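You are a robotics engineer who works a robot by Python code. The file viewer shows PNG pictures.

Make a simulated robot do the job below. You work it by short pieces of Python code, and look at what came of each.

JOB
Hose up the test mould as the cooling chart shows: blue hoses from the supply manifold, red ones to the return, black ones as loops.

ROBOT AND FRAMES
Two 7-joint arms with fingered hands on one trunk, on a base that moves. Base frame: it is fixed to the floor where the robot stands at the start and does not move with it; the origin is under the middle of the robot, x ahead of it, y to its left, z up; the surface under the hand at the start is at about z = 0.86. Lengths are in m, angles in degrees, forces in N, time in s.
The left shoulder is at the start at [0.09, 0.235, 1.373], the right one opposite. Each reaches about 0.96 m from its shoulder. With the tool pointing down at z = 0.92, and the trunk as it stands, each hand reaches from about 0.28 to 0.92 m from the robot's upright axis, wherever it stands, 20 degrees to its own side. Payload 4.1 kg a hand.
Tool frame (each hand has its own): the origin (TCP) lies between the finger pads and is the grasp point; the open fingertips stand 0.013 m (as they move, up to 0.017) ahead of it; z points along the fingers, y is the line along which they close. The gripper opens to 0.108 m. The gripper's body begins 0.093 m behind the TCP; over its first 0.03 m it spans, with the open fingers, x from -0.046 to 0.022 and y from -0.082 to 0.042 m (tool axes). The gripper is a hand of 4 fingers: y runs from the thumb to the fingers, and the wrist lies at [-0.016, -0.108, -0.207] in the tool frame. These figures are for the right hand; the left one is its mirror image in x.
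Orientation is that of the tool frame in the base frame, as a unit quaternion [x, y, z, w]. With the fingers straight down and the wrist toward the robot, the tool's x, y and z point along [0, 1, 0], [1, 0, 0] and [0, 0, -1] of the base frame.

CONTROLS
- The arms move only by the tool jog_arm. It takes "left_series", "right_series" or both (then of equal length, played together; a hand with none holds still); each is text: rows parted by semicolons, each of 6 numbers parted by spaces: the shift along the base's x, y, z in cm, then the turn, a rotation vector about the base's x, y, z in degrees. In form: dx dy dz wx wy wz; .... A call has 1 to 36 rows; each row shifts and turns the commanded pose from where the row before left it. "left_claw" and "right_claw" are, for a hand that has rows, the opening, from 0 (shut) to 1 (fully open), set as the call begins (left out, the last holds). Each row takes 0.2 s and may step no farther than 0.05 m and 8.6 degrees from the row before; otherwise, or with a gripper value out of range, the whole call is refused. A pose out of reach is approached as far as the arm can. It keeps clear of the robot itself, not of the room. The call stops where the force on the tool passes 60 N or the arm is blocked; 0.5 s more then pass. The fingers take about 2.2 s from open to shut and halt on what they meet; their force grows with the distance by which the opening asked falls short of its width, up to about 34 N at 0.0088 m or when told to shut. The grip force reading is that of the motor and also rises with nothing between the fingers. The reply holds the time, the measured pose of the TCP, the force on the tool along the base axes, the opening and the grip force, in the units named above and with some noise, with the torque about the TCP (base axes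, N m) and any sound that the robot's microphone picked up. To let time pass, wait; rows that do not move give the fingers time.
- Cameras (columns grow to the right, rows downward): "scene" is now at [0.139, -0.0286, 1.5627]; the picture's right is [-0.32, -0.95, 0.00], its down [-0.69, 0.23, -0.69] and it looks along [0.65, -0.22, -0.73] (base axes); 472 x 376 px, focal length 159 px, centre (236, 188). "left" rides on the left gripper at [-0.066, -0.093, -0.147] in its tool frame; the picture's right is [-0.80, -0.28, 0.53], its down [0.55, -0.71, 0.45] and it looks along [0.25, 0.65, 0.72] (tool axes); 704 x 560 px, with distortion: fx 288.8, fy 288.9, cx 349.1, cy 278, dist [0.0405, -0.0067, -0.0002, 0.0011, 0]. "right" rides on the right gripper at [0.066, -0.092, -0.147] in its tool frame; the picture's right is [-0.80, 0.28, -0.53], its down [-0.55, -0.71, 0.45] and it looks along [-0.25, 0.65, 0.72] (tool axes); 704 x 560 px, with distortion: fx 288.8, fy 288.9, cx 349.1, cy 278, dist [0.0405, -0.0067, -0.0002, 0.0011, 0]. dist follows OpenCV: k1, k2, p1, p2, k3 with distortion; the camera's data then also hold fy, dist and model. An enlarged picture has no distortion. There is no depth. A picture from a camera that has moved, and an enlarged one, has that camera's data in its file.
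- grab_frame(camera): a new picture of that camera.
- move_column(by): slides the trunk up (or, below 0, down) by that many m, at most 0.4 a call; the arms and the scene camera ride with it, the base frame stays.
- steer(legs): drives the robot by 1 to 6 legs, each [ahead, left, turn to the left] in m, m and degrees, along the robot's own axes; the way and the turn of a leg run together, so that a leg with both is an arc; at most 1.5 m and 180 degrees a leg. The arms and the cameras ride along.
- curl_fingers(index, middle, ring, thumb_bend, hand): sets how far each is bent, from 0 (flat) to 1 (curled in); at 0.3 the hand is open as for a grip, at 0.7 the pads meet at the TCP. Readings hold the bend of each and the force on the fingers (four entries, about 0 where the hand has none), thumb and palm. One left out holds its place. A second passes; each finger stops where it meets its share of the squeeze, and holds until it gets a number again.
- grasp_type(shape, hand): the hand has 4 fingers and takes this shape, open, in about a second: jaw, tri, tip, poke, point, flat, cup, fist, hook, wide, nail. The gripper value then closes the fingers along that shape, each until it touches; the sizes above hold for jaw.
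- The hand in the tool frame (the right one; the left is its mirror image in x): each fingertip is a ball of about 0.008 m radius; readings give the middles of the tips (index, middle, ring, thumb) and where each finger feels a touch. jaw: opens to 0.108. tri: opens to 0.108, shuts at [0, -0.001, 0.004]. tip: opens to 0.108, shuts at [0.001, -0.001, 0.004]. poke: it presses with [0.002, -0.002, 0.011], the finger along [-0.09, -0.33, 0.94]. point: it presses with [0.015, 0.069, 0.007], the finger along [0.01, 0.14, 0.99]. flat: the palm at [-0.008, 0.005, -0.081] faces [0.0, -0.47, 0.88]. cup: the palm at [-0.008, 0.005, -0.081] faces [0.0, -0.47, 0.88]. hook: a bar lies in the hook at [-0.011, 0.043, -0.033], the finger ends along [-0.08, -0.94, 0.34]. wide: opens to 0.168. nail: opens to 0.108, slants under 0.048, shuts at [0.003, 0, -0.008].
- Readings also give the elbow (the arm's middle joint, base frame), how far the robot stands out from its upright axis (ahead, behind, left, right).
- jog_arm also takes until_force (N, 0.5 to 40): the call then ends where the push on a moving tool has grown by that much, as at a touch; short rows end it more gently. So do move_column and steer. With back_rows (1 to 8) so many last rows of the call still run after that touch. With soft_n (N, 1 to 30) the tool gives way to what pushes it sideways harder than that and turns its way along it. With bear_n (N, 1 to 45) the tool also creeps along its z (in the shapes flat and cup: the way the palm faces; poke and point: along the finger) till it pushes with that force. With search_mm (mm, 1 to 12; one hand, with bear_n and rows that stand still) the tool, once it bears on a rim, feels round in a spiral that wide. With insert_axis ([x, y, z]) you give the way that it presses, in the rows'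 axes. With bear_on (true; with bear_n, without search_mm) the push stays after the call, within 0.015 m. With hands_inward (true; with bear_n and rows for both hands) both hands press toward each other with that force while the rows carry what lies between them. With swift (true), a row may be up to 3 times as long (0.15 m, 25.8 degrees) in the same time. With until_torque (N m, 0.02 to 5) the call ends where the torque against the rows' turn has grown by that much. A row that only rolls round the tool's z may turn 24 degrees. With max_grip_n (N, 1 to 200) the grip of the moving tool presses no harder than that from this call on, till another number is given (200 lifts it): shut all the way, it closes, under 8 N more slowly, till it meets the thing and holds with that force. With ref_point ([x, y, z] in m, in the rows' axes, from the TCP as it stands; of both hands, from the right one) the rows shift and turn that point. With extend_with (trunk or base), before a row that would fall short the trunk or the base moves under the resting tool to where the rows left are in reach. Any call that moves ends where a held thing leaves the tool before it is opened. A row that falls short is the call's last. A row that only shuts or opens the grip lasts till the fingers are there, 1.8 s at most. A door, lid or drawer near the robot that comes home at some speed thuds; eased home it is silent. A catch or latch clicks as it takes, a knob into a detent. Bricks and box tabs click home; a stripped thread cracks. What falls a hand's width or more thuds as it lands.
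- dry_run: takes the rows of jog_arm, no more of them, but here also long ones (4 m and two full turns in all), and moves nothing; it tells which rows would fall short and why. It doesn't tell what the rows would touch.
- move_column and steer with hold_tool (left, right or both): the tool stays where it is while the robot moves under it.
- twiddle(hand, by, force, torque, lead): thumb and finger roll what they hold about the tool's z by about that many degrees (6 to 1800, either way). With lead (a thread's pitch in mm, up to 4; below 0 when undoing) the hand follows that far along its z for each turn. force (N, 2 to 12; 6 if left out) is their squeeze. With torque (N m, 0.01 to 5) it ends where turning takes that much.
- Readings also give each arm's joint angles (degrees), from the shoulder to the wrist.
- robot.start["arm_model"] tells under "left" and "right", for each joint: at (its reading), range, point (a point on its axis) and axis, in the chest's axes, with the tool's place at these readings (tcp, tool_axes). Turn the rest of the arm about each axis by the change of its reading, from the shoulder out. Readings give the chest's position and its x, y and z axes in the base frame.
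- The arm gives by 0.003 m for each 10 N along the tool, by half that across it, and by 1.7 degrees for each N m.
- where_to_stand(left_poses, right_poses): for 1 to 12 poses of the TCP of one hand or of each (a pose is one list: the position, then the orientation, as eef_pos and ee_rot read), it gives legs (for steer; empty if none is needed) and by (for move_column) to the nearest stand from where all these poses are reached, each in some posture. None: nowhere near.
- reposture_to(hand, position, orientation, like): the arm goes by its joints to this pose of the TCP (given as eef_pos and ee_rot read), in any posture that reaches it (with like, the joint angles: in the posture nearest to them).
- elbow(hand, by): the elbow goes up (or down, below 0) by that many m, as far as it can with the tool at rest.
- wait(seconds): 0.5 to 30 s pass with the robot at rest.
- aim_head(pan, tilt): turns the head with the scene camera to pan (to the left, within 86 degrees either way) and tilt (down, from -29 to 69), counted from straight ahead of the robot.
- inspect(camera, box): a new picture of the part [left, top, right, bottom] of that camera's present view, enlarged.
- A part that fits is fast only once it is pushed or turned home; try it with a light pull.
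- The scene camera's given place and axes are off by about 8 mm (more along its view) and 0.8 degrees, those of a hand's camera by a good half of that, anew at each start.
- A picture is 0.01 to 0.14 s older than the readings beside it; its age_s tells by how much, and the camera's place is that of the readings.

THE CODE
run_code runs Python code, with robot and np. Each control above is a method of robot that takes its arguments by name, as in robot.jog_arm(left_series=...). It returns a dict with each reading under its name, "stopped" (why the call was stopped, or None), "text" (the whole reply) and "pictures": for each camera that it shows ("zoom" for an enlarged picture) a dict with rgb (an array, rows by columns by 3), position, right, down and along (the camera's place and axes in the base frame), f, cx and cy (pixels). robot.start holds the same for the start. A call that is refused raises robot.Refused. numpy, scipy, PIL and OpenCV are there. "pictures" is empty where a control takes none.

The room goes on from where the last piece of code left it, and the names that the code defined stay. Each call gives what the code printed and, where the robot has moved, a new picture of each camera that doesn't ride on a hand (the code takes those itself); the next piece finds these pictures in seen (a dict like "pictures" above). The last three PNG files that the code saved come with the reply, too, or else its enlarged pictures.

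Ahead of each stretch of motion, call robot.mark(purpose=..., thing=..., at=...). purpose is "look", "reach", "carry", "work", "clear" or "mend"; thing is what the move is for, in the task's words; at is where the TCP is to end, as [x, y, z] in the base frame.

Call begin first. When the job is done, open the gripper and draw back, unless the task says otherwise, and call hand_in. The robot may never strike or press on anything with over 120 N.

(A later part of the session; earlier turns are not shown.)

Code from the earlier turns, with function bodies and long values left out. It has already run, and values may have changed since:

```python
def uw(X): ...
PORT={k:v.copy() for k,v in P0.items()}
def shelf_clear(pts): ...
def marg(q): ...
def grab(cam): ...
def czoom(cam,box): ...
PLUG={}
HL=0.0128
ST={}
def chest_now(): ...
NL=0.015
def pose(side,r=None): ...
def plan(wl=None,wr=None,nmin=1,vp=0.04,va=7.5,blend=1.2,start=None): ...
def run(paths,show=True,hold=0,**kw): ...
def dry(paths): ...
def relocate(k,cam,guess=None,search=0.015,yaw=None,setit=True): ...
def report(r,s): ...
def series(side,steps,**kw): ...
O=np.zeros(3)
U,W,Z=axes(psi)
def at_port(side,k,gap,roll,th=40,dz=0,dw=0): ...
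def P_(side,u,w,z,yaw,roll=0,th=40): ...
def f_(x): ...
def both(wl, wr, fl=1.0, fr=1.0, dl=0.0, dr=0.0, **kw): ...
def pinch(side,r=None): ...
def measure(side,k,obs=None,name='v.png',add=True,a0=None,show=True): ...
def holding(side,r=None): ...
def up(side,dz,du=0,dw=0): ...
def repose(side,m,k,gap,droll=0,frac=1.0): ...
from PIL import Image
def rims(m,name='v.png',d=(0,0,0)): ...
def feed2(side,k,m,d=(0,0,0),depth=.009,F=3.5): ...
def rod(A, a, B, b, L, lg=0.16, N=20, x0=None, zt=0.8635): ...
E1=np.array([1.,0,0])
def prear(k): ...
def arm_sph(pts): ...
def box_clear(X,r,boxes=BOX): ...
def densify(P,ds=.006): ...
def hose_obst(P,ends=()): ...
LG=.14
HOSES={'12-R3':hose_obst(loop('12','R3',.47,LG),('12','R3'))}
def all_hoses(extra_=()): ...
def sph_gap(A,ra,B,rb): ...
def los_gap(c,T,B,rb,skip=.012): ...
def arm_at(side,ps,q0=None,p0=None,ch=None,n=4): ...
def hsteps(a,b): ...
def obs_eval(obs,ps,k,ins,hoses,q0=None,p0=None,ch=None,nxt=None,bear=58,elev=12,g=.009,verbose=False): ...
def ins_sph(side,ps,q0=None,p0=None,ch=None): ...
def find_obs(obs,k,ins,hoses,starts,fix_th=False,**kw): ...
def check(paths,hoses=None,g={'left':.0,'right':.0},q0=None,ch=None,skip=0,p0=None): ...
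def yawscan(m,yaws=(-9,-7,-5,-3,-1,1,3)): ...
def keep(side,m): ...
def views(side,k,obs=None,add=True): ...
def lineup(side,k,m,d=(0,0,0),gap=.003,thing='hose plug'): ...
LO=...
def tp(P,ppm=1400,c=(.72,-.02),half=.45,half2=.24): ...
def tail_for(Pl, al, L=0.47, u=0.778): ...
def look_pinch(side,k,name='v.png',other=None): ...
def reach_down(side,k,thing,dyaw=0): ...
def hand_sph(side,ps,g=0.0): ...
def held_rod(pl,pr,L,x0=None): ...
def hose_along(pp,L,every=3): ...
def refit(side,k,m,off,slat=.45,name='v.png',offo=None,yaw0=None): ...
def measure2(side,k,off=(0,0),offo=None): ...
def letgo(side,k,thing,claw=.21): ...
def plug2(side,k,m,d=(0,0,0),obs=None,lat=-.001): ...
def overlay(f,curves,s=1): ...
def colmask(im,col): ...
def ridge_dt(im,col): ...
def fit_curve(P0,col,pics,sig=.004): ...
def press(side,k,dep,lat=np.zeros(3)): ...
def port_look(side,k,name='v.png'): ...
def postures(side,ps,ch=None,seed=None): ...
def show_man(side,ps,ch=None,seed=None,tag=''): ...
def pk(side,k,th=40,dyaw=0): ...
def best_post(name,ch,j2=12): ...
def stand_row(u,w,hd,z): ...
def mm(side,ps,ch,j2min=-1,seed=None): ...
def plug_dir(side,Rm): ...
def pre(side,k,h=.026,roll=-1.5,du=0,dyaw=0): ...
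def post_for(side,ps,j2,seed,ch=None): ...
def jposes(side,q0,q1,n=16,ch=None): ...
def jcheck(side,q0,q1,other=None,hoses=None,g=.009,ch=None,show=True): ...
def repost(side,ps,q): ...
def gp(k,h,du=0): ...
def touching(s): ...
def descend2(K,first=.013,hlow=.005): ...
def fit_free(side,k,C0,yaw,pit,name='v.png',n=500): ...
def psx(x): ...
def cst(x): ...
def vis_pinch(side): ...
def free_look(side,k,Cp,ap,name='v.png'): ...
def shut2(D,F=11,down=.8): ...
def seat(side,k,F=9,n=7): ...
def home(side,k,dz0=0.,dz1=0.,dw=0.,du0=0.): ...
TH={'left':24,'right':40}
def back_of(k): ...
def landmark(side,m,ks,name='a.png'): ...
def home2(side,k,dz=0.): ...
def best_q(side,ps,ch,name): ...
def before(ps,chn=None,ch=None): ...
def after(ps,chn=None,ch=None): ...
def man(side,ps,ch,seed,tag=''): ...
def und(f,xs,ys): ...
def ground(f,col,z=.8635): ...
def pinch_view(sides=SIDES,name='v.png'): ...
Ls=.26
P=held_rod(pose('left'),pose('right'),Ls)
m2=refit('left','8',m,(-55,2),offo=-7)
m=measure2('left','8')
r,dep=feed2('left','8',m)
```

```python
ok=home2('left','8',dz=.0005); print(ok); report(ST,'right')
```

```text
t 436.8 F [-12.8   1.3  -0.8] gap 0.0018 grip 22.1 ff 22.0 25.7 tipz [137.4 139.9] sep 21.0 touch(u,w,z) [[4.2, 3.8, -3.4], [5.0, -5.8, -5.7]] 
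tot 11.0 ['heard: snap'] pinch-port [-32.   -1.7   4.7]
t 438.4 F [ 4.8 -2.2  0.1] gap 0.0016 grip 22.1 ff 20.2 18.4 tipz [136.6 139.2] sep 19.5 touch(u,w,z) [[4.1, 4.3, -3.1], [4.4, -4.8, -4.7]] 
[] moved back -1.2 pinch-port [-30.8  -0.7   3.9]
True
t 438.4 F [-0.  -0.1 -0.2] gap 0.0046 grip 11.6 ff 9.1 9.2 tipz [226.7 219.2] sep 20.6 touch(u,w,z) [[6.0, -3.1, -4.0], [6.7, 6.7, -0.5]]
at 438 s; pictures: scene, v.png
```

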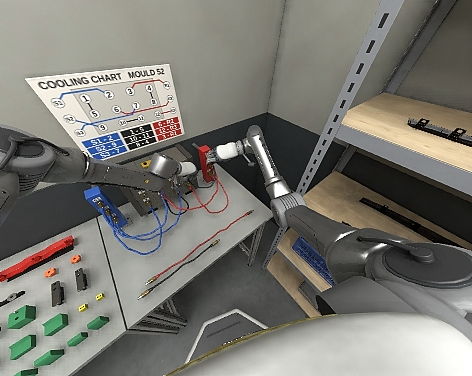

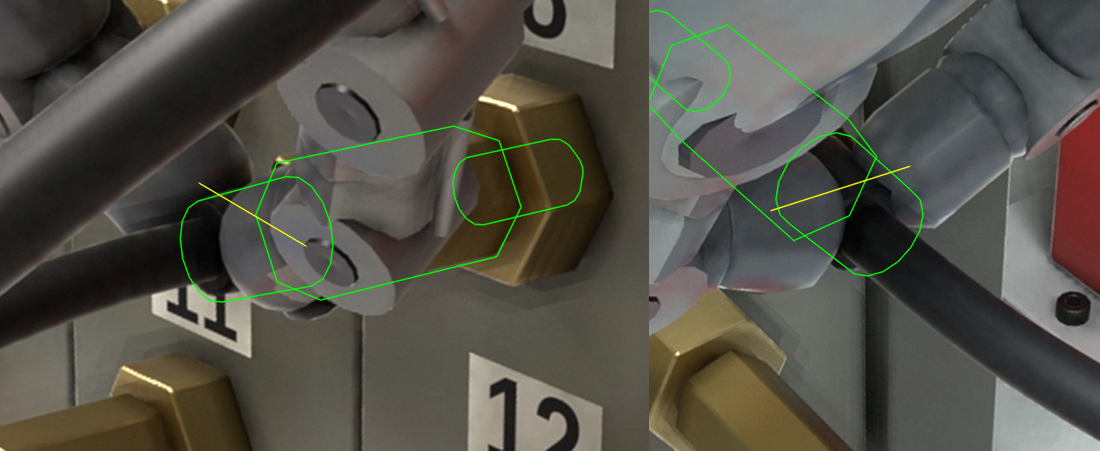

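```python
letgo('left','8','black hose',claw=.19)
g=at_port('right','4',.009,-2,th=30,dz=.004)
q,e,pts=arm_at('right',g,n=10); print(np.round(q),'shelf %.3f'%shelf_clear(pts))
ins=ins_sph('right',g); P=held_rod('8',g,Ls,x0=P); print(np.round(P[::2],3))
hs=all_hoses([hose_obst(P,('8',))])
p0=P_('left',.86,-.07,1.09,0,-5,40); q0=arm_at('left',p0,n=10)[0]; print(np.round(q0))
ob=find_obs('left','4',ins,hs,[(.86,-.05,1.09,0,-5,40),(.87,-.03,1.10,5,-15,40),(.85,-.05,1.11,-5,-20,35)],elev=10,bear=53,q0=q0,p0=p0,nxt=pose('left'))
```

```text
t 439.6 F [ 0.2  0.4 -0.5] gap 0.0226 grip 0.1 ff 0.0 0.0 tipz [137.7 140.1] sep 38.4 touch(u,w,z) [None, None] 
[ 47.   9. -14.  79.  58. -84. -83.] shelf 0.101
[[ 0.875 -0.155  0.995]
 [ 0.849 -0.155  0.991]
 [ 0.825 -0.155  0.983]
 [ 0.799 -0.155  0.978]
 [ 0.774 -0.155  0.983]
 [ 0.757 -0.155  1.002]
 [ 0.757 -0.155  1.028]
 [ 0.775 -0.155  1.047]
 [ 0.799 -0.155  1.055]
 [ 0.825 -0.155  1.055]
 [ 0.851 -0.155  1.054]]
[  88.   49. -115.  102.   -2.  -31.   64.]
[  0.881  -0.022   1.08    1.866 -10.453  47.913]
cost 2.7 px 26 bear 53 elev 12 D 0.29 | box 0.022 hose 0.012 other 0.035 shelf 1.000 los 0.022 0.014 | err 0.000 marg 39 steps 5.3 q [  77   55 -108  102  -20  -35   68]
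[  0.879  -0.023   1.081   1.452 -11.447  46.908]
cost 2.7 px 25 bear 53 elev 12 D 0.29 | box 0.025 hose 0.012 other 0.035 shelf 1.000 los 0.023 0.014 | err 0.000 marg 41 steps 5.2 q [  76   55 -106  102  -21  -34   69]
[  0.878  -0.022   1.081   1.957 -12.448  45.479]
cost 2.7 px 26 bear 53 elev 13 D 0.30 | box 0.026 hose 0.012 other 0.035 shelf 1.000 los 0.022 0.014 | err 0.000 marg 42 steps 5.2 q [  75   55 -105  102  -21  -33   70]
at 440 s; pictures: scene
```

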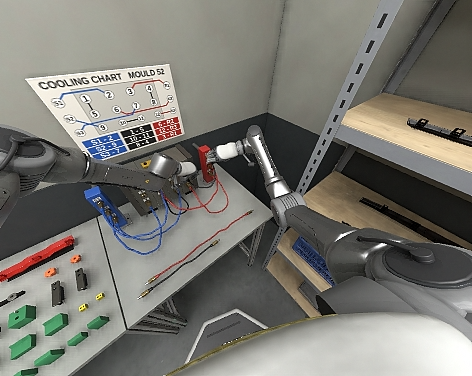

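```python
ob=P_('left',.877,-.023,1.084,1.5,-11.5,46.5)
wl=[up('left',.04,du=-.010),P_('left',.862,-.11,1.09,0,-4,32),ob]
wr=[P_('right',.838,-.20,1.072,2,-8,35),g]
pp=both(wl,wr,vp=.02,va=5,dr=.35,fr=.65)
H8=all_hoses([hose_obst(P[:5],('8',))]); Q=check(pp,hoses=H8,g={'left':.009,'right':0},skip=3); print(len(pp['left']))
for i in range(0,len(pp['left']),2):
    X,r_=hand_sph('left',pp['left'][i],.009); Pi=held_rod('8',pp['right'][i],Ls,x0=P); D=densify(Pi[2:]); print(i,'left vs black %.3f'%sph_gap(X,r_,D,np.full(len(D),.0035)),end='; ')
dry(pp)
```

```text
13 rows {'l box': (0.003, 0), 'l tab': (0.143, 0), 'l -err': (-0.0, 13), 'l marg': (20.524, 2), 'r box': (0.009, 13), 'r tab': (0.197, 13), 'r -err': (-0.0, 13), 'r marg': (30.395, 9), 'shelf': (0.027, 4), 'arms': (0.025, 7), 'l hose': (0.014, 12), 'r hose': (0.043, 13)}
{'left': [76, 55, -106, 103, -20, -34, 68], 'right': [47, 9, -14, 79, 59, -84, -83]}
14
0 left vs black 0.023; 2 left vs black 0.030; 4 left vs black 0.048; 6 left vs black 0.068; 8 left vs black 0.069; 10 left vs black 0.075; 12 left vs black 0.081; ['every row is in reach']
at 440 s; pictures: scene
```

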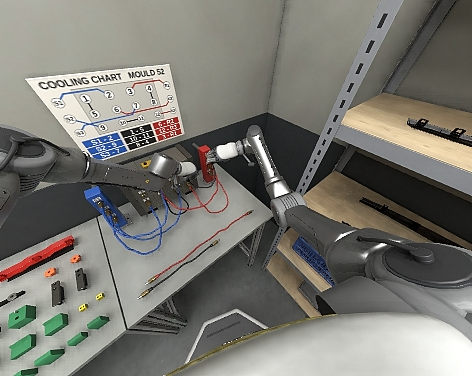

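```python
robot.mark(purpose='carry',thing='black hose (8-4) to port 4',at=[float(x) for x in g[0]])
r=run(pp,hold=2); report(r,'right')
if holding('right'): m=measure('right','4',show=False); rims(m)
```

```text
t 443.8 stopped None ["left joints allow a turn about the tool's z of: [300.0, -210.0]", "right joints allow a turn about the tool's z of: [70.0, -220.0]"]
  left uwz [ 0.8831 -0.0243  1.0802] F [-0.6 -0.2  1. ] gap 0.0219 grip 0.0 q [  77   56 -107  104  -19  -35   68] elb [0.701 0.408 1.366]
  right uwz [ 0.8583 -0.1548  1.0455] F [ 0.3 -0.7  0.1] gap 0.004 grip 11.1 q [ 47  12 -18  80  62 -81 -81] elb [ 0.436 -0.272  1.13 ]
t 443.8 F [-0.1 -0.3 -0.2] gap 0.004 grip 11.1 ff 9.2 9.2 tipz [191.4 191.4] sep 20.6 touch(u,w,z) [[5.4, -3.6, -3.4], [5.9, 6.5, -4.4]] 
ports ['1', '5'] 0.2 ['1', '3', '4', '5'] 0.2 | in hand [-0.8 -0.2 -4.9  2.6  6. ] score 52 | tip-port [-12.    2.5   2.7] yaw 2.7 pitch 6.2 | pinch vs reading [-1.6  0.3 -0.6]
at 444 s; pictures: scene, v.png
```

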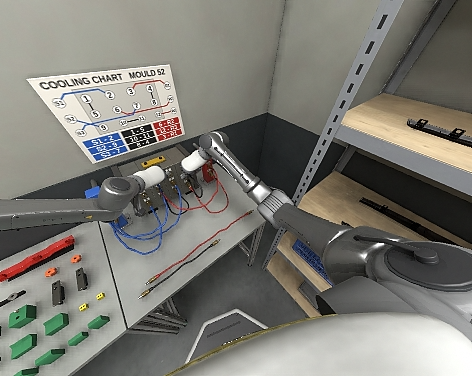

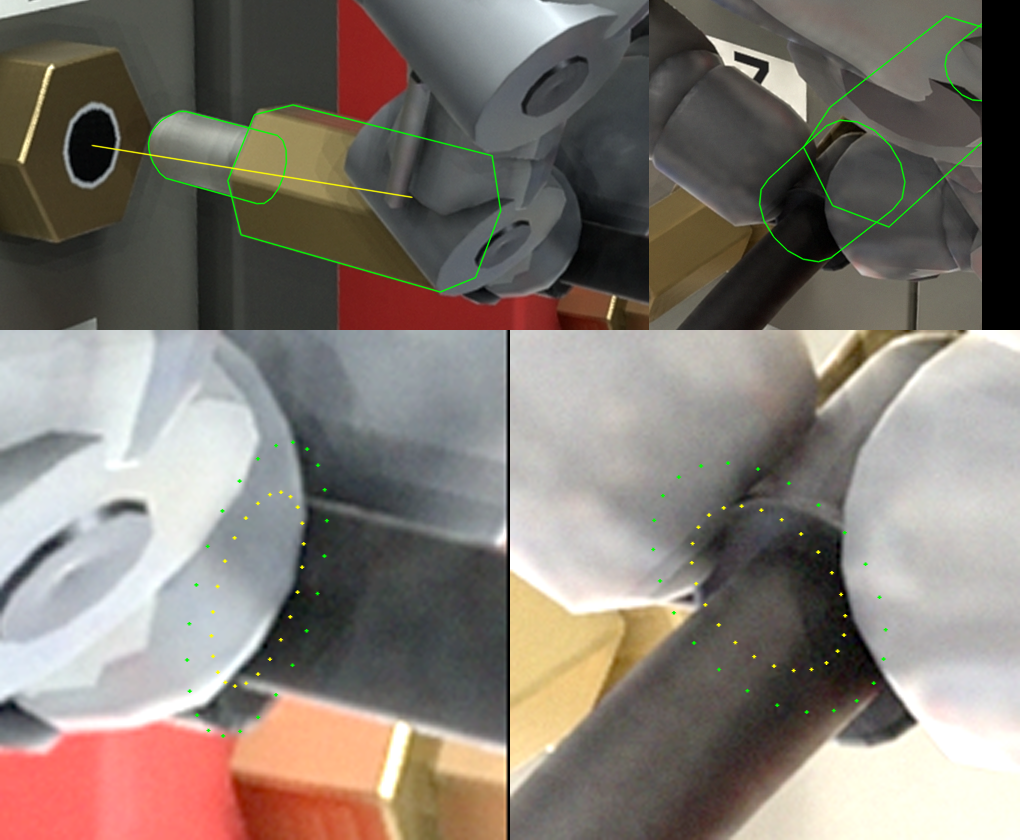

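```python
m2=refit('right','4',m,(40,33),offo=0); yawscan(m2,(-4,-2,0,2,4,6,8))
```

```text
fit in hand [-0.1 -1.5 -5.5  3.5  6.6] score 54 | tip-port [-11.4   2.1   2.7] yaw 3.6 pitch 6.9
[(-4, np.float64(46.2)), (-2, np.float64(47.7)), (0, np.float64(49.4)), (2, np.float64(53.1)), (4, np.float64(54.2)), (6, np.float64(53.2)), (8, np.float64(50.1))]
at 444 s; pictures: v.png
```

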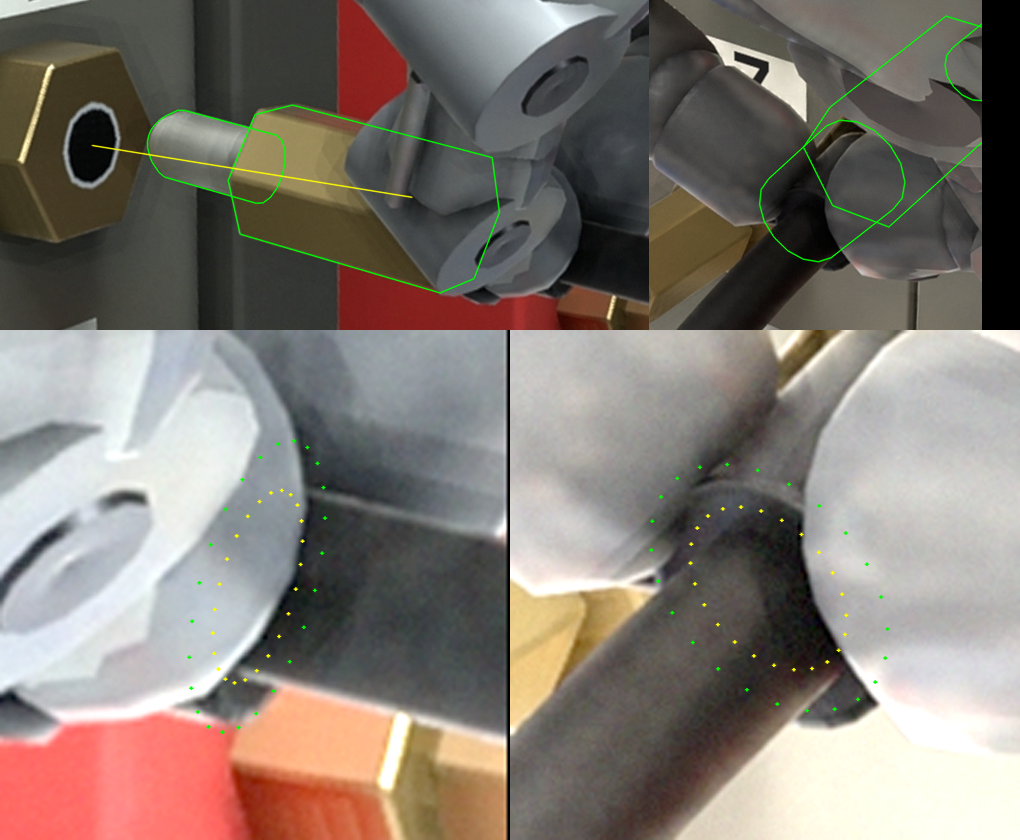

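```python
keep('right',m2); gq=repose('right',m2,'4',.003); check(plan(None,[gq]),hoses=H8)
lineup('right','4',m2,thing='black hose plug'); m=measure2('right','4')
```

```text
2 rows {'r box': (0.001, 2), 'r tab': (0.196, 0), 'r -err': (-0.0, 2), 'r marg': (32.064, 2), 'r hose': (0.042, 0), 'shelf': (0.084, 0), 'arms': (0.033, 2)}
{'right': [52, 11, -19, 73, 62, -83, -76]}
t 444.8 F [ 0.2 -0.4  0. ] gap 0.004 grip 10.6 ff 9.3 9.2 tipz [194.8 195. ] sep 20.6 touch(u,w,z) [[3.6, -4.3, -4.5], [6.3, 5.6, -4.2]] 
ports ['1', '5'] 0.1 ['1', '3', '4', '5'] 0.2 | pinch vs reading [-2.1  2.1 -0.5]
slide (np.float64(0.5), np.float64(0.0))
fit in hand [-0.3 -1.6 -5.4  3.5  6.6] score 51 | tip-port [-3.3  1.7 -0. ] yaw -0.5 pitch -0.3
at 445 s; pictures: scene, v.png
```

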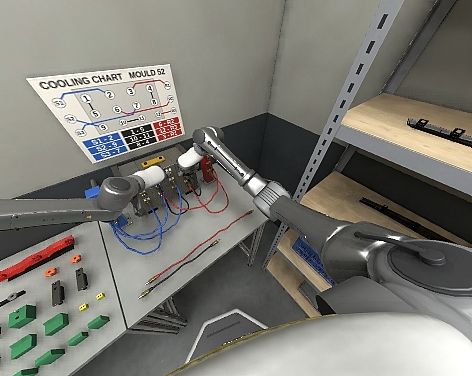

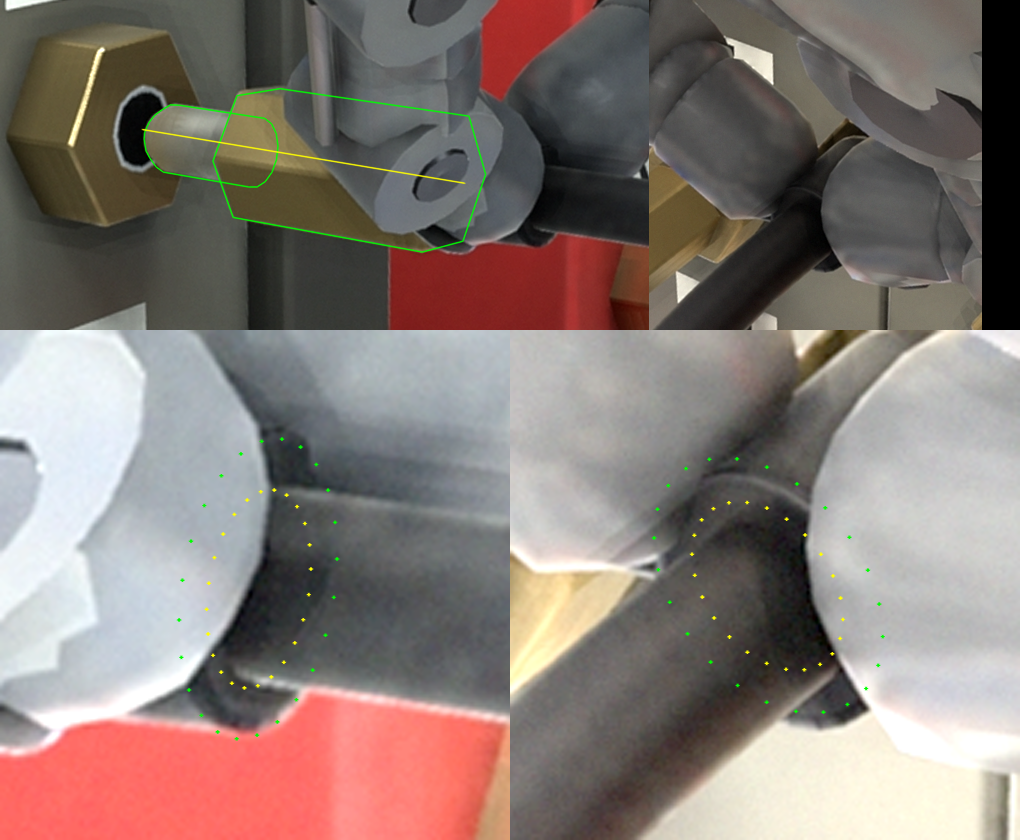

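```python
landmark('right',m,['8','7','12','11','2','6'],'v.png')
```

```text
at 445 s; pictures: v.png
```

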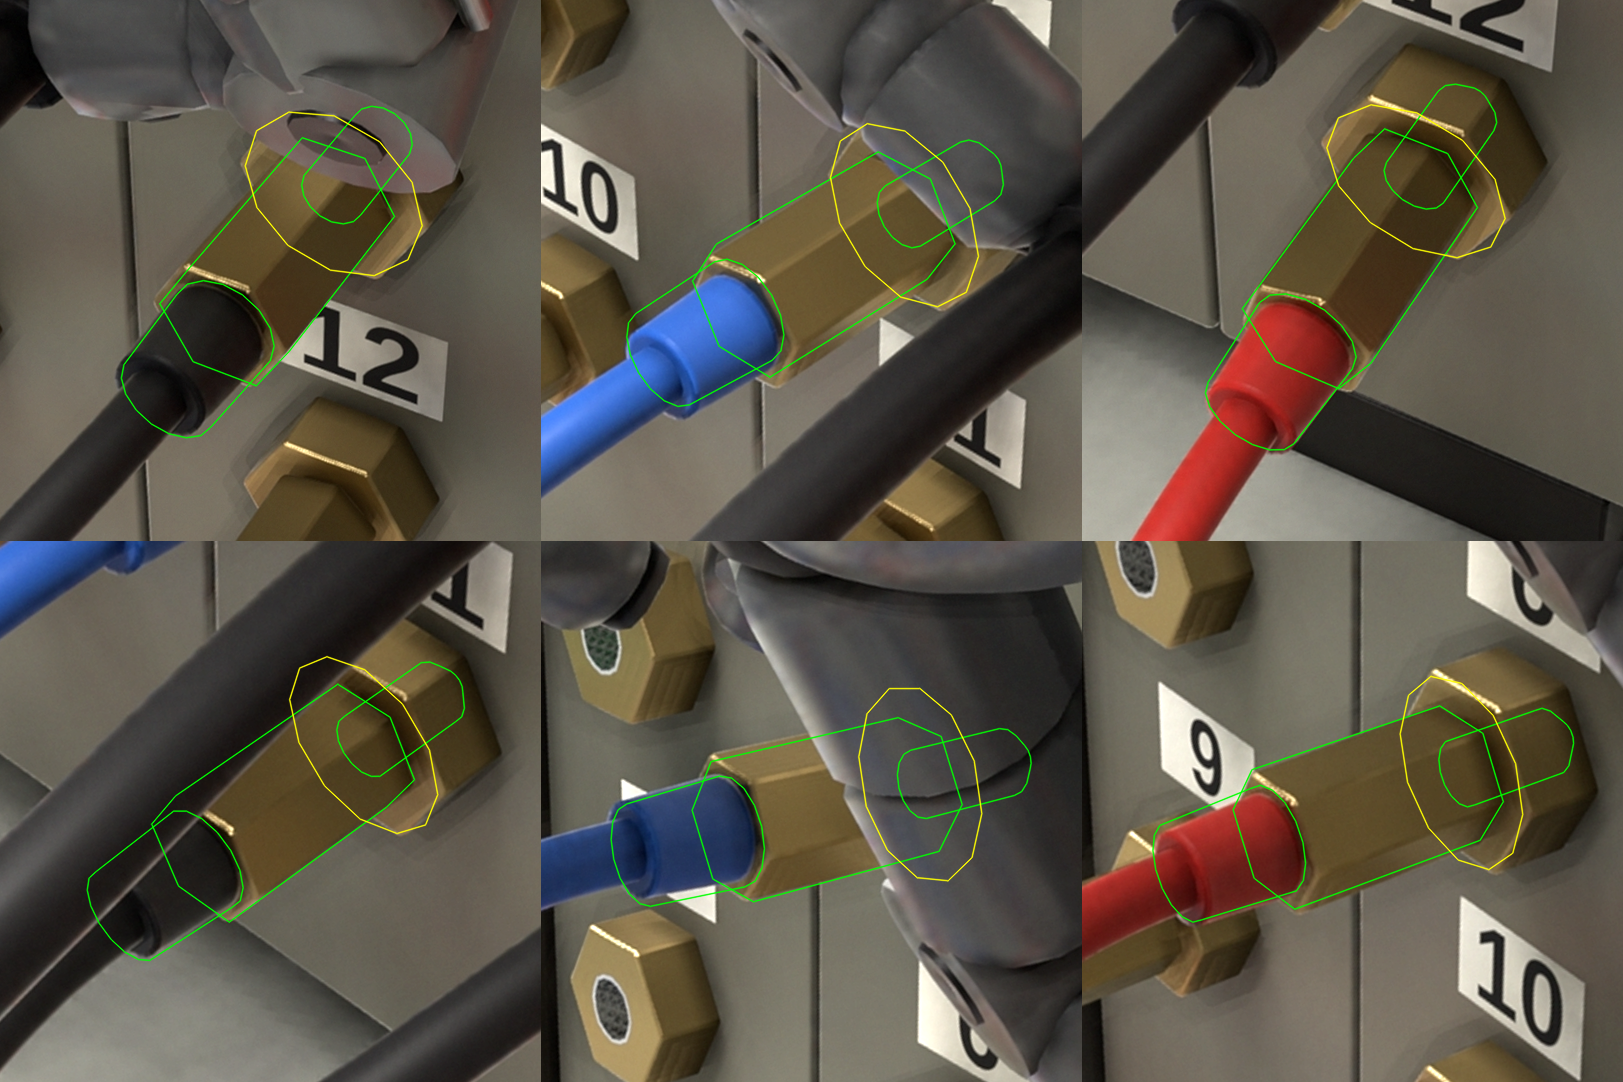

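```python
r,dep=feed2('right','4',m,(0,-.2,0))
if dep>.004: seat('right','4')
port_look('right','4')
```

```text
t 446.8 F [-0.4 -0.4 -0.6] gap 0.0046 grip 10.8 ff 9.5 9.8 tipz [195.3 195.5] sep 20.6 touch(u,w,z) [[4.6, -4.2, -3.5], [7.3, 5.1, -4.0]] stopped in row 7 (right hand): the force on the tool changed by as much as was asked; the commanded pose now lies on the row's line, as far along as the tool got
depth mm 5.2 []
t 448.8 F [-2.6 -0.6  1.2] gap 0.0046 grip 11.3 ff 8.9 10.6 tipz [194.7 195. ] sep 19.8 touch(u,w,z) [[6.8, -4.1, -4.9], [7.5, 5.2, -5.0]] stopped in row 7 (right hand): the force on the tool changed by as much as was asked; the commanded pose now lies on the row's line, as far along as the tool got
[] pinch-port [-36.1   0.2   6.2]
at 449 s; pictures: scene, v.png
```

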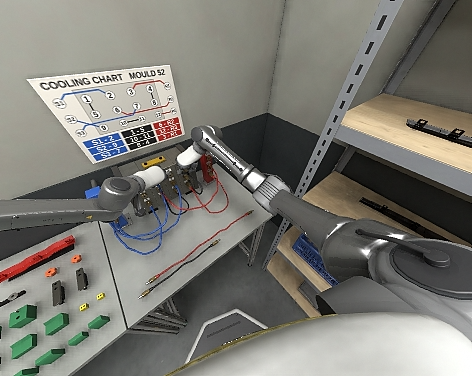

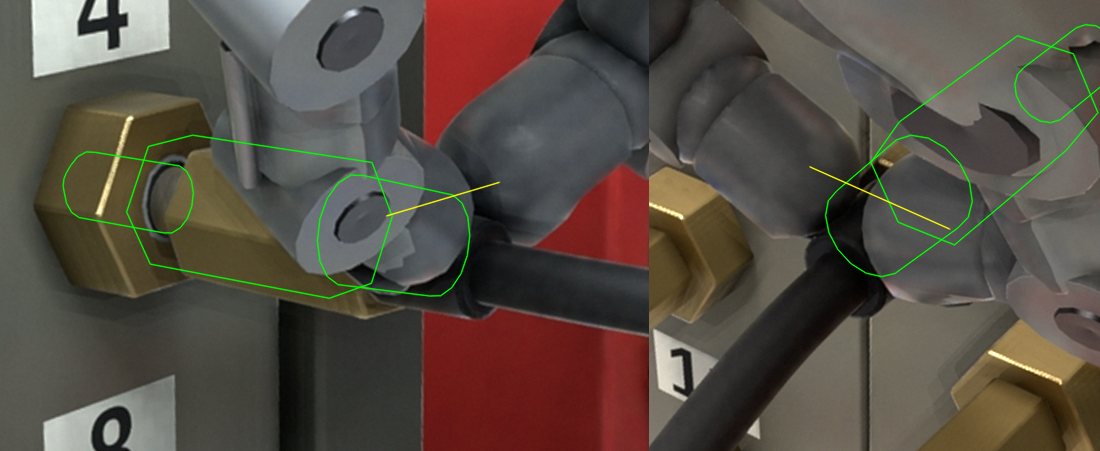

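```python
robot.mark(purpose='work',thing='black hose plug home in port 4',at=[float(x) for x in pose('right')[0]+U*.005-Z*.005])
r=series('right',[-U*.0012,-Z*.0025,-Z*.0025,O],right_claw=.14); report(r,'right')
print('pinch-port',np.round(uw(pinch('right')-PORT['4'])*1000,1)); port_look('right','4')
```

```text
t 450.1 F [0.  0.5 0.5] gap 0.0155 grip 0.0 ff 0.1 0.0 tipz [189.8 189.6] sep 31.0 touch(u,w,z) [None, None] 
pinch-port [-37.5  -0.4   0.2]
at 450 s; pictures: scene, v.png
```

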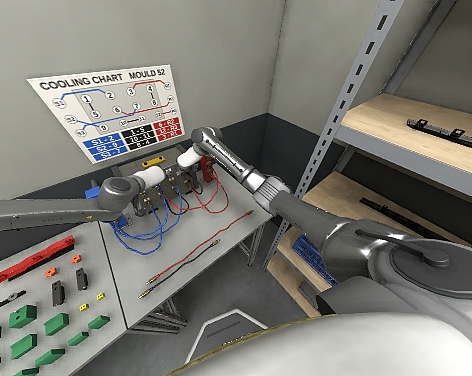

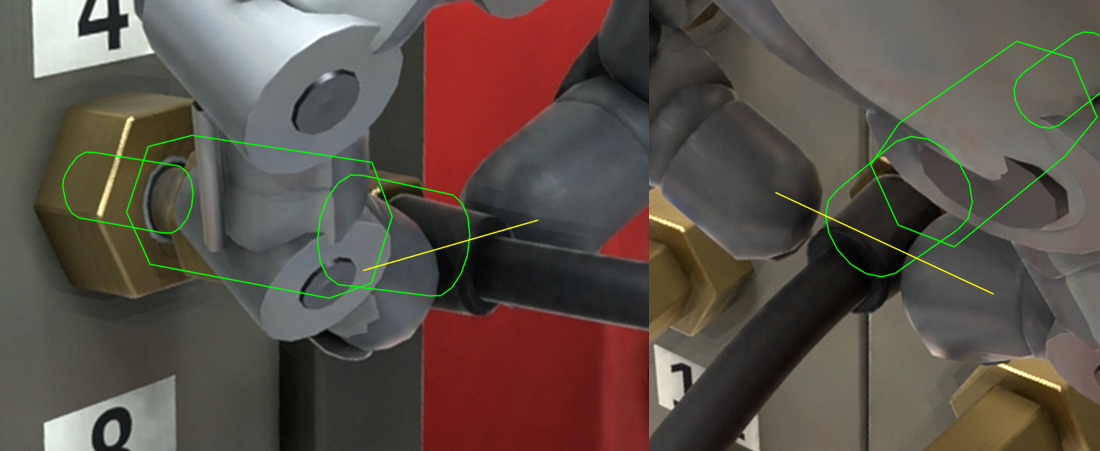

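```python
ok=home('right','4',dz0=-.0005,dz1=.002); print(ok)
```

```text
t 451.7 F [ 1.4 -1.1  0. ] gap 0.0062 grip 11.3 ff 8.4 9.0 tipz [188.6 189.1] sep 21.5 touch(u,w,z) [[-0.2, -4.2, -1.1], [0.4, 6.1, -1.0]] 
t 453.8 F [-21.3   0.6  -1. ] gap 0.0077 grip 24.6 ff 27.3 30.7 tipz [190.9 192.2] sep 19.8 touch(u,w,z) [[1.7, -3.4, -1.7], [4.0, 5.5, -3.6]] 
['heard: snap'] pinch-port [-29.3  -1.4   1.5]
t 455.5 F [10.9 -0.8 -0.1] gap 0.0047 grip 24.9 ff 18.5 19.9 tipz [191.5 192.2] sep 20.9 touch(u,w,z) [[0.8, -4.8, -2.0], [2.3, 6.5, -2.1]] 
[] moved back 2.6 pinch-port [-32.   -0.3   2.9]
True
at 456 s; pictures: scene, v.png
```

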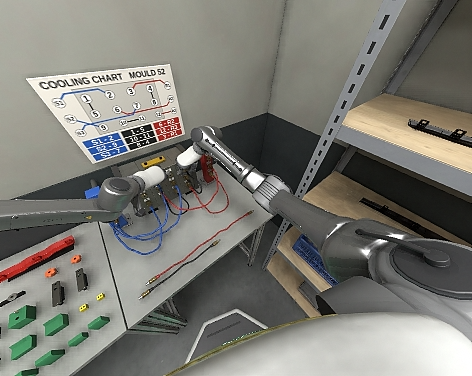

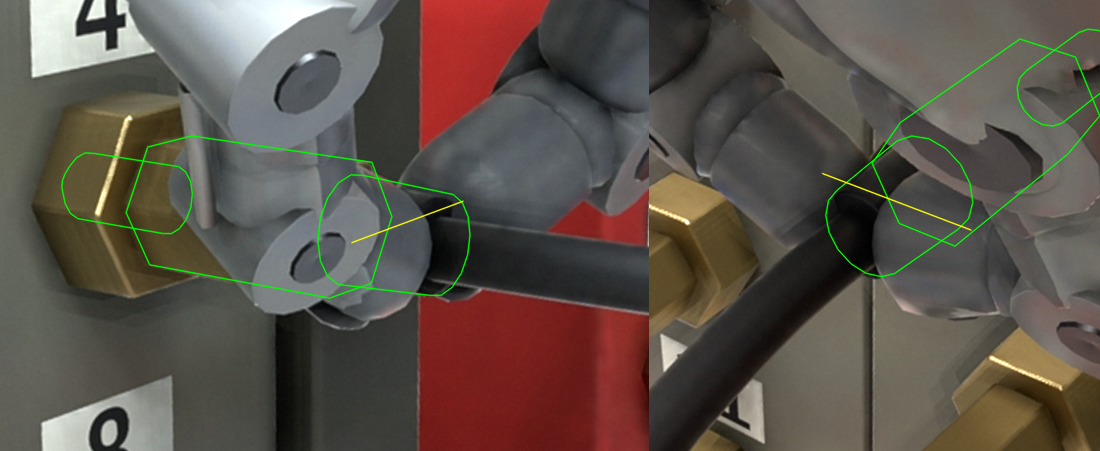

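```python
letgo('right','4','black hose',claw=.18)
fl=grab('left'); fr=grab('right'); P84=rod(prear('8'),E1,prear('4'),E1,Ls,LG,x0=P); P84=fit_curve(P84,'black',[fl,fr]); print(np.round(P84[::2],3))
HOSES['8-4']=hose_obst(P84,('8','4'))
for k in ('H7L','H7R','H8L','H8R'): relocate(k,'scene')
o=np.zeros((560,1408,3),np.uint8); o[:,:704]=overlay(fl,[P84]); o[:,704:]=overlay(fr,[P84]); Image.fromarray(o).save('v.png')
TH['left']=26; TH['right']=28
wl=[up('left',.025,du=-.04),P_('left',.70,.07,1.09,40,-5,34),P_('left',.612,.145,.97,80,-1.5,27),pre('left','H7L',h=.022)]
wr=[up('right',.04,du=-.008),P_('right',.77,-.21,1.10,-30,0,26),P_('right',.63,-.30,1.0,-80,-1,28),pre('right','H7R',h=.022)]
pp=both(wl,wr,vp=.035,va=7); Q=check(pp,g={'left':.007,'right':.008},skip=3)
```

```text
t 456.6 F [ 0.1  0.1 -0. ] gap 0.0215 grip 0.1 ff 0.0 0.0 tipz [192.9 193.7] sep 37.1 touch(u,w,z) [None, None] 
[[ 0.875 -0.155  0.995]
 [ 0.844 -0.151  0.992]
 [ 0.821 -0.149  0.989]
 [ 0.806 -0.149  0.991]
 [ 0.784 -0.149  0.998]
 [ 0.766 -0.152  1.013]
 [ 0.767 -0.144  1.032]
 [ 0.784 -0.136  1.049]
 [ 0.817 -0.149  1.059]
 [ 0.849 -0.158  1.056]
 [ 0.875 -0.155  1.05 ]]
H7L scene [0.6077 0.1708 0.8674] 90.02316760036824 0.995
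H7R scene [ 0.6042 -0.3341  0.8674] -95.92205771256661 0.993
H8L scene [0.5794 0.2058 0.8674] 89.9033486341807 0.991
H8R scene [ 0.5796 -0.0988  0.8674] -90.29275648337835 0.985
18 rows {'l box': (0.028, 0), 'l tab': (0.026, 18), 'l -err': (-0.014, 14), 'l marg': (0.0, 12), 'r box': (0.003, 0), 'r tab': (0.026, 18), 'r -err': (-0.0, 18), 'r marg': (23.213, 12), 'shelf': (0.036, 6), 'arms': (0.021, 0), 'l hose': (0.033, 18), 'r hose': (0.024, 3)}
{'left': [58, 35, -115, 126, 28, -113, 132], 'right': [3, 9, -24, 105, -22, -69, 5]}
at 457 s; pictures: scene, v.png
```

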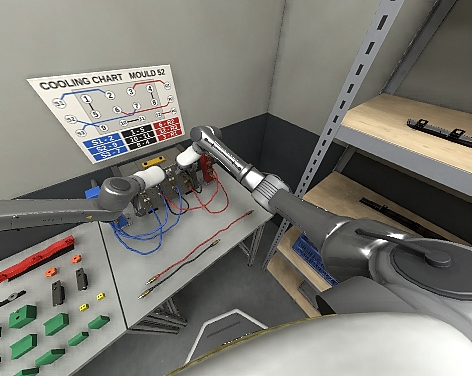

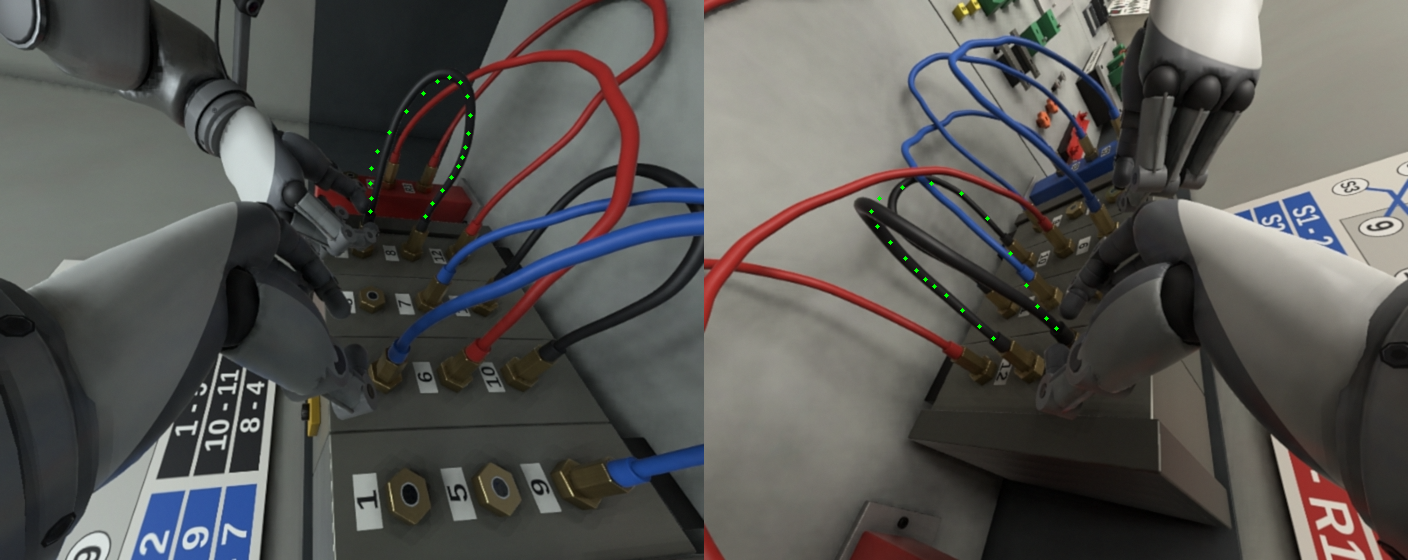

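```python
P84=rod(prear('8'),E1,prear('4'),E1,Ls,LG,x0=P); HOSES['8-4']=hose_obst(P84,('8','4'))
ch=chest_now()
for th in (22,26): man('left',pk('left','H7L',th),ch,[60,30,-110,120,28,-100,130],'H7L %d'%th)
man('left',at_port('left','3',0,0,24),ch,[40,17,-50,85,50,-80,-20],'L p3')
```

```text
H7L 22
     [  84   20 -143  128   41  -88  161] [0.7  0.19 1.32] marg 4 
     [  75   28 -134  127   36  -97  152] [0.7  0.25 1.28] marg 13 
     [  66   33 -125  127   30 -105  142] [0.69 0.31 1.23] marg 10 
     [  56   37 -115  126   23 -110  132] [0.67 0.35 1.19] marg 5 
H7L 26
     [  87   16 -145  126   47  -86  162] [0.69 0.16 1.33] marg 2 
     [  78   24 -136  126   42  -96  153] [0.7  0.22 1.29] marg 11 
     [  69   30 -127  126   36 -104  144] [0.69 0.28 1.25] marg 11 
     [  60   34 -118  125   29 -111  134] [0.68 0.32 1.2 ] marg 4 
L p3
     [  94   41 -123   92   19  -13   61] [0.71 0.29 1.43] marg 24 
     [  91   43 -117   95   29  -17   47] [0.72 0.3  1.41] marg 30 
     [  86   44 -108   96   38  -23   34] [0.72 0.32 1.39] marg 39 
     [ 79  45 -97  97  44 -30  22] [0.72 0.33 1.35] marg 47 
     [ 71  44 -85  98  47 -37  11] [0.71 0.35 1.31] marg 46 
     [ 63  41 -72  98  47 -46   2] [0.7  0.35 1.26] marg 46 
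     [ 55  37 -59  97  46 -54  -7] [0.68 0.34 1.21] marg 47 
     [ 49  30 -47  96  43 -63 -16] [0.65 0.32 1.16] marg 48 
     [ 43  22 -36  95  38 -71 -26] [0.62 0.29 1.12] marg 44 
     [ 40  12 -25  94  32 -78 -35] [0.59 0.25 1.09] marg 35 
     [ 38   3 -14  92  24 -83 -45] [0.56 0.2  1.08] marg 26 
     [ 39  -7  -3  91  16 -87 -55] [0.53 0.15 1.08] marg 16
at 457 s; pictures: none, as the robot has not moved
```

```python
for th in (24,28): man('left',pk('left','H7L',th),ch,[-5,10,-30,110,-40,-80,30],'H7L %d'%th)
man('left',pk('left','H8L',24),ch,[-5,10,-30,110,-40,-80,30],'H8L')
man('left',pre('left','H7L',h=.06),ch,[-5,10,-30,110,-40,-80,30],'hover')
```

```text
H7L 24
     [   8   24  -62  114  -25 -112   69] [0.43 0.41 1.01] marg 3 
     [   1   17  -53  112  -34 -106   59] [0.37 0.39 0.99] marg 9 
     [ -5   9 -45 111 -42 -99  49] [0.31 0.36 0.98] marg 16 
     [-11   0 -37 109 -50 -90  40] [0.26 0.31 0.98] marg 23 
     [-16 -10 -29 108 -57 -80  32] [0.22 0.26 0.99] marg 13 
H7L 28
     [   5   19  -57  111  -32 -111   61] [0.4  0.39 0.99] marg 4 
     [  -2   12  -49  109  -41 -104   51] [0.34 0.36 0.98] marg 11 
     [ -8   3 -40 107 -49 -96  42] [0.29 0.32 0.98] marg 19 
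     [-13  -6 -32 106 -57 -86  34] [0.24 0.27 0.99] marg 17 
H8L
     [   6   30  -67  120  -25 -113   74] [0.42 0.45 1.02] marg 2 
     [  -2   24  -58  118  -33 -108   63] [0.36 0.43 1.  ] marg 7 
     [  -9   16  -49  117  -41 -101   53] [0.3  0.4  0.99] marg 14 
     [-15   7 -41 115 -48 -92  43] [0.25 0.36 0.99] marg 23 
     [-20  -3 -33 114 -54 -83  35] [0.2  0.31 0.99] marg 20 
hover
     [   1   13  -50  118  -39 -112   48] [0.36 0.36 0.98] marg 3 
     [  -5    4  -42  116  -47 -104   38] [0.31 0.32 0.98] marg 11 
     [-11  -5 -35 115 -55 -94  30] [0.26 0.28 0.98] marg 18
at 457 s; pictures: none, as the robot has not moved
```

```python
TH['left']=24; TH['right']=28; PLUG['H7L'][1]=88.; PLUG['H7R'][1]=-93.
Lb=P_('left',.80,.0,1.15,15,-8,40)
wl=[up('left',.03,du=-.02),Lb]
wr=[up('right',.04,du=-.008),P_('right',.77,-.21,1.11,-30,0,26),P_('right',.63,-.30,1.0,-80,-1,28),pre('right','H7R',h=.022)]
pp=both(wl,wr,vp=.035,va=7,fl=.5); Q=check(pp,g={'left':.007,'right':.008},skip=3)
Lp=pre('left','H7L',h=.05); qL=post_for('left',Lp,2,[-5,4,-42,116,-47,-104,38])
J=jcheck('left',Q['left'],qL,other=ins_sph('right',pp['right'][-1],Q['right'],pp['right'][-1]))
```

```text
18 rows {'l box': (0.028, 0), 'l tab': (0.223, 0), 'l -err': (-0.0, 18), 'l marg': (17.567, 9), 'r box': (0.003, 0), 'r tab': (0.026, 18), 'r -err': (-0.0, 18), 'r marg': (23.016, 12), 'shelf': (0.034, 6), 'arms': (0.02, 1), 'l hose': (0.048, 3), 'r hose': (0.031, 3)}
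{'left': [91, 58, -113, 126, 5, -57, 66], 'right': [2, 11, -24, 106, -20, -68, 4]}
q [  91   58 -113  126    5  -57   66] -> [ -9   2 -39 116 -48 -97  35] box 0.025 hose 0.016 other 0.108 shelf 0.419 [12 14 10  9]
   pinch path [[0.8, -0.0, 1.15], [0.759, -0.047, 1.114], [0.72, -0.082, 1.092], [0.692, -0.1, 1.079], [0.679, -0.097, 1.068], [0.678, -0.069, 1.048], [0.676, -0.016, 1.013], [0.657, 0.06, 0.964], [0.607, 0.15, 0.91]]
at 457 s; pictures: none, as the robot has not moved
```

```python
oth=ins_sph('right',pp['right'][-1],Q['right'],pp['right'][-1])
qH=post_for('left',Lp,27,[75,28,-134,127,36,-97,152]); print(np.round(qH),marg(qH))
for Lb_ in (Lb,P_('left',.76,.08,1.12,30,-5,30),P_('left',.70,.12,1.08,45,-3,26),P_('left',.66,.14,1.03,55,-3,24)):
    p_=plan([up('left',.03,du=-.02),Lb_],None,vp=.035,va=7); Q_=check(p_,g={'left':.007,'right':.008},skip=3)
    jcheck('left',Q_['left'],qL,other=oth); jcheck('left',Q_['left'],qH,other=oth)
```

```text
[  82.   27. -136.  133.   40.  -97.  153.] 10.682275903995787
6 rows {'l box': (0.028, 0), 'l tab': (0.223, 0), 'l -err': (-0.0, 6), 'l marg': (17.572, 6), 'arms': (0.021, 0), 'l hose': (0.066, 3)}
{'left': [91, 58, -113, 126, 5, -57, 66]}
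q [  91   58 -113  126    5  -57   66] -> [ -9   2 -39 116 -48 -97  35] box 0.025 hose 0.016 other 0.107 shelf 0.419 [12 14 10  9]
   pinch path [[0.8, -0.0, 1.15], [0.758, -0.047, 1.114], [0.719, -0.082, 1.092], [0.692, -0.1, 1.079], [0.679, -0.097, 1.068], [0.678, -0.069, 1.049], [0.676, -0.016, 1.014], [0.657, 0.059, 0.964], [0.607, 0.15, 0.91]]
q [  91   58 -113  126    5  -57   66] -> [  82   27 -136  133   40  -97  153] box 0.040 hose -0.001 other 0.164 shelf 0.469 [16  8 11 11]
   pinch path [[0.8, -0.0, 1.15], [0.775, 0.008, 1.102], [0.748, 0.02, 1.058], [0.72, 0.035, 1.02], [0.693, 0.054, 0.987], [0.668, 0.076, 0.959], [0.644, 0.1, 0.937], [0.624, 0.125, 0.921], [0.607, 0.15, 0.91]]
8 rows {'l box': (0.028, 0), 'l tab': (0.223, 0), 'l -err': (-0.0, 8), 'l marg': (7.206, 8), 'arms': (0.021, 0), 'l hose': (0.06, 3)}
{'left': [87, 65, -114, 137, 11, -66, 74]}
q [  87   65 -114  137   11  -66   74] -> [ -9   2 -39 116 -48 -97  35] box 0.026 hose 0.016 other 0.125 shelf 0.440 [12 14 11 10]
   pinch path [[0.76, 0.08, 1.12], [0.732, 0.025, 1.092], [0.702, -0.021, 1.074], [0.679, -0.051, 1.065], [0.669, -0.06, 1.057], [0.669, -0.043, 1.041], [0.669, 0.001, 1.01], [0.653, 0.067, 0.963], [0.607, 0.15, 0.91]]
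q [  87   65 -114  137   11  -66   74] -> [  82   27 -136  133   40  -97  153] box 0.040 hose -0.002 other 0.172 shelf 0.479 [16  9 16 15]
   pinch path [[0.76, 0.08, 1.12], [0.738, 0.081, 1.08], [0.715, 0.084, 1.044], [0.693, 0.091, 1.012], [0.671, 0.1, 0.983], [0.652, 0.111, 0.959], [0.634, 0.123, 0.938], [0.619, 0.137, 0.922], [0.607, 0.15, 0.91]]
10 rows {'l box': (0.028, 0), 'l tab': (0.223, 0), 'l -err': (-0.006, 10), 'l marg': (0.0, 10), 'arms': (0.021, 0), 'l hose': (0.054, 3)}
{'left': [78, 62, -112, 144, 12, -85, 85]}
q [  78   62 -112  144   12  -85   85] -> [ -9   2 -39 116 -48 -97  35] box 0.029 hose 0.019 other 0.132 shelf 0.448 [12 14 11 11]
   pinch path [[0.706, 0.121, 1.079], [0.685, 0.063, 1.06], [0.664, 0.016, 1.05], [0.65, -0.016, 1.045], [0.646, -0.028, 1.041], [0.65, -0.016, 1.027], [0.654, 0.02, 1.0], [0.643, 0.077, 0.959], [0.607, 0.15, 0.91]]
q [  78   62 -112  144   12  -85   85] -> [  82   27 -136  133   40  -97  153] box 0.040 hose 0.017 other 0.172 shelf 0.479 [16  8 16 16]
   pinch path [[0.706, 0.121, 1.079], [0.688, 0.117, 1.049], [0.671, 0.116, 1.021], [0.655, 0.117, 0.996], [0.64, 0.121, 0.973], [0.628, 0.126, 0.953], [0.618, 0.133, 0.936], [0.611, 0.141, 0.922], [0.607, 0.15, 0.91]]
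11 rows {'l box': (0.028, 0), 'l tab': (0.176, 11), 'l -err': (-0.009, 11), 'l marg': (0.0, 10), 'arms': (0.021, 0), 'l hose': (0.048, 4)}
{'left': [66, 56, -110, 144, 7, -99, 93]}
q [  66   56 -110  144    7  -99   93] -> [ -9   2 -39 116 -48 -97  35] box 0.027 hose 0.025 other 0.133 shelf 0.451 [11 14 11 11]
   pinch path [[0.668, 0.142, 1.027], [0.649, 0.085, 1.015], [0.632, 0.039, 1.012], [0.624, 0.008, 1.013], [0.625, -0.004, 1.013], [0.632, 0.005, 1.004], [0.638, 0.036, 0.984], [0.633, 0.086, 0.951], [0.607, 0.15, 0.91]]
q [  66   56 -110  144    7  -99   93] -> [  82   27 -136  133   40  -97  153] box 0.040 hose 0.028 other 0.172 shelf 0.479 [16  4 16 16]
   pinch path [[0.668, 0.142, 1.027], [0.653, 0.134, 1.006], [0.639, 0.128, 0.986], [0.626, 0.126, 0.968], [0.616, 0.126, 0.952], [0.608, 0.13, 0.938], [0.604, 0.135, 0.926], [0.604, 0.142, 0.917], [0.607, 0.15, 0.91]]
at 457 s; pictures: none, as the robot has not moved
```

```python
zs=czoom('scene',[100,170,220,266])
P12=fit_curve(LO['S1-2'],'blue',[fl,fr,zs]); print(np.round(P12[::2],3)); HOSES['S1-2']=hose_obst(P12,('S1','2'))
o=np.zeros((560,1408+472,3),np.uint8); o[:,:704]=overlay(fl,[P12]); o[:,704:1408]=overlay(fr,[P12]); o[:376,1408:]=overlay(zs,[P12]); Image.fromarray(o).save('v.png')
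for Lb_ in (P_('left',.80,.08,1.13,10,-8,36),P_('left',.76,.12,1.11,15,0,30)):
  p_=plan([up('left',.03,du=-.02),Lb_],None,vp=.035,va=7); Q_=check(p_,g={'left':.007,'right':.008},skip=3)
  for Lp_ in (pre('left','H7L',h=.07,du=-.005,dyaw=-10),pre('left','H7L',h=.10,dyaw=-25)):
    q_=post_for('left',Lp_,6,[-5,4,-42,116,-47,-104,38]); jcheck('left',Q_['left'],q_,other=oth)
```

```text
[[ 0.875  0.199  1.05 ]
 [ 0.82   0.197  1.034]
 [ 0.777  0.186  1.013]
 [ 0.752  0.168  0.996]
 [ 0.731  0.142  0.972]
 [ 0.726  0.096  0.969]
 [ 0.729  0.046  0.984]
 [ 0.746  0.015  0.996]
 [ 0.791 -0.     1.02 ]
 [ 0.836 -0.011  1.043]
 [ 0.875 -0.016  1.05 ]]
7 rows {'l box': (0.028, 0), 'l tab': (0.223, 0), 'l -err': (-0.0, 7), 'l marg': (16.05, 7), 'arms': (0.021, 0), 'l hose': (0.062, 3)}
{'left': [86, 72, -115, 128, -5, -40, 65]}
q [  86   72 -115  128   -5  -40   65] -> [ -9   6 -42 123 -44 -95  28] box 0.030 hose 0.039 other 0.136 shelf 0.465 [12 14  8 11]
   pinch path [[0.8, 0.08, 1.13], [0.765, 0.028, 1.094], [0.727, -0.015, 1.071], [0.695, -0.044, 1.059], [0.676, -0.053, 1.053], [0.669, -0.038, 1.041], [0.664, 0.004, 1.017], [0.647, 0.069, 0.978], [0.602, 0.15, 0.93]]
q [  86   72 -115  128   -5  -40   65] -> [-11   6 -39 131 -38 -90  11] box 0.031 hose 0.058 other 0.119 shelf 0.477 [12 15  8 10]
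   pinch path [[0.8, 0.08, 1.13], [0.755, 0.026, 1.094], [0.709, -0.019, 1.073], [0.671, -0.05, 1.066], [0.65, -0.06, 1.067], [0.646, -0.046, 1.063], [0.648, -0.004, 1.045], [0.641, 0.064, 1.008], [0.607, 0.15, 0.96]]
9 rows {'l box': (0.028, 0), 'l tab': (0.223, 0), 'l -err': (-0.0, 9), 'l marg': (8.439, 9), 'arms': (0.021, 0), 'l hose': (0.057, 3)}
{'left': [91, 74, -122, 136, 6, -45, 62]}
q [  91   74 -122  136    6  -45   62] -> [ -9   6 -42 123 -44 -95  28] box 0.031 hose 0.045 other 0.122 shelf 0.465 [12 15  9 11]
   pinch path [[0.76, 0.12, 1.11], [0.732, 0.064, 1.077], [0.698, 0.011, 1.055], [0.667, -0.029, 1.046], [0.65, -0.049, 1.045], [0.648, -0.042, 1.04], [0.651, -0.004, 1.019], [0.642, 0.063, 0.981], [0.602, 0.15, 0.93]]
q [  91   74 -122  136    6  -45   62] -> [-11   6 -39 131 -38 -90  11] box 0.031 hose 0.061 other 0.102 shelf 0.478 [12 15  8 10]
   pinch path [[0.76, 0.12, 1.11], [0.722, 0.062, 1.076], [0.678, 0.008, 1.057], [0.642, -0.033, 1.053], [0.622, -0.055, 1.059], [0.623, -0.049, 1.061], [0.634, -0.012, 1.047], [0.636, 0.057, 1.012], [0.607, 0.15, 0.96]]
at 457 s; pictures: v.png
```

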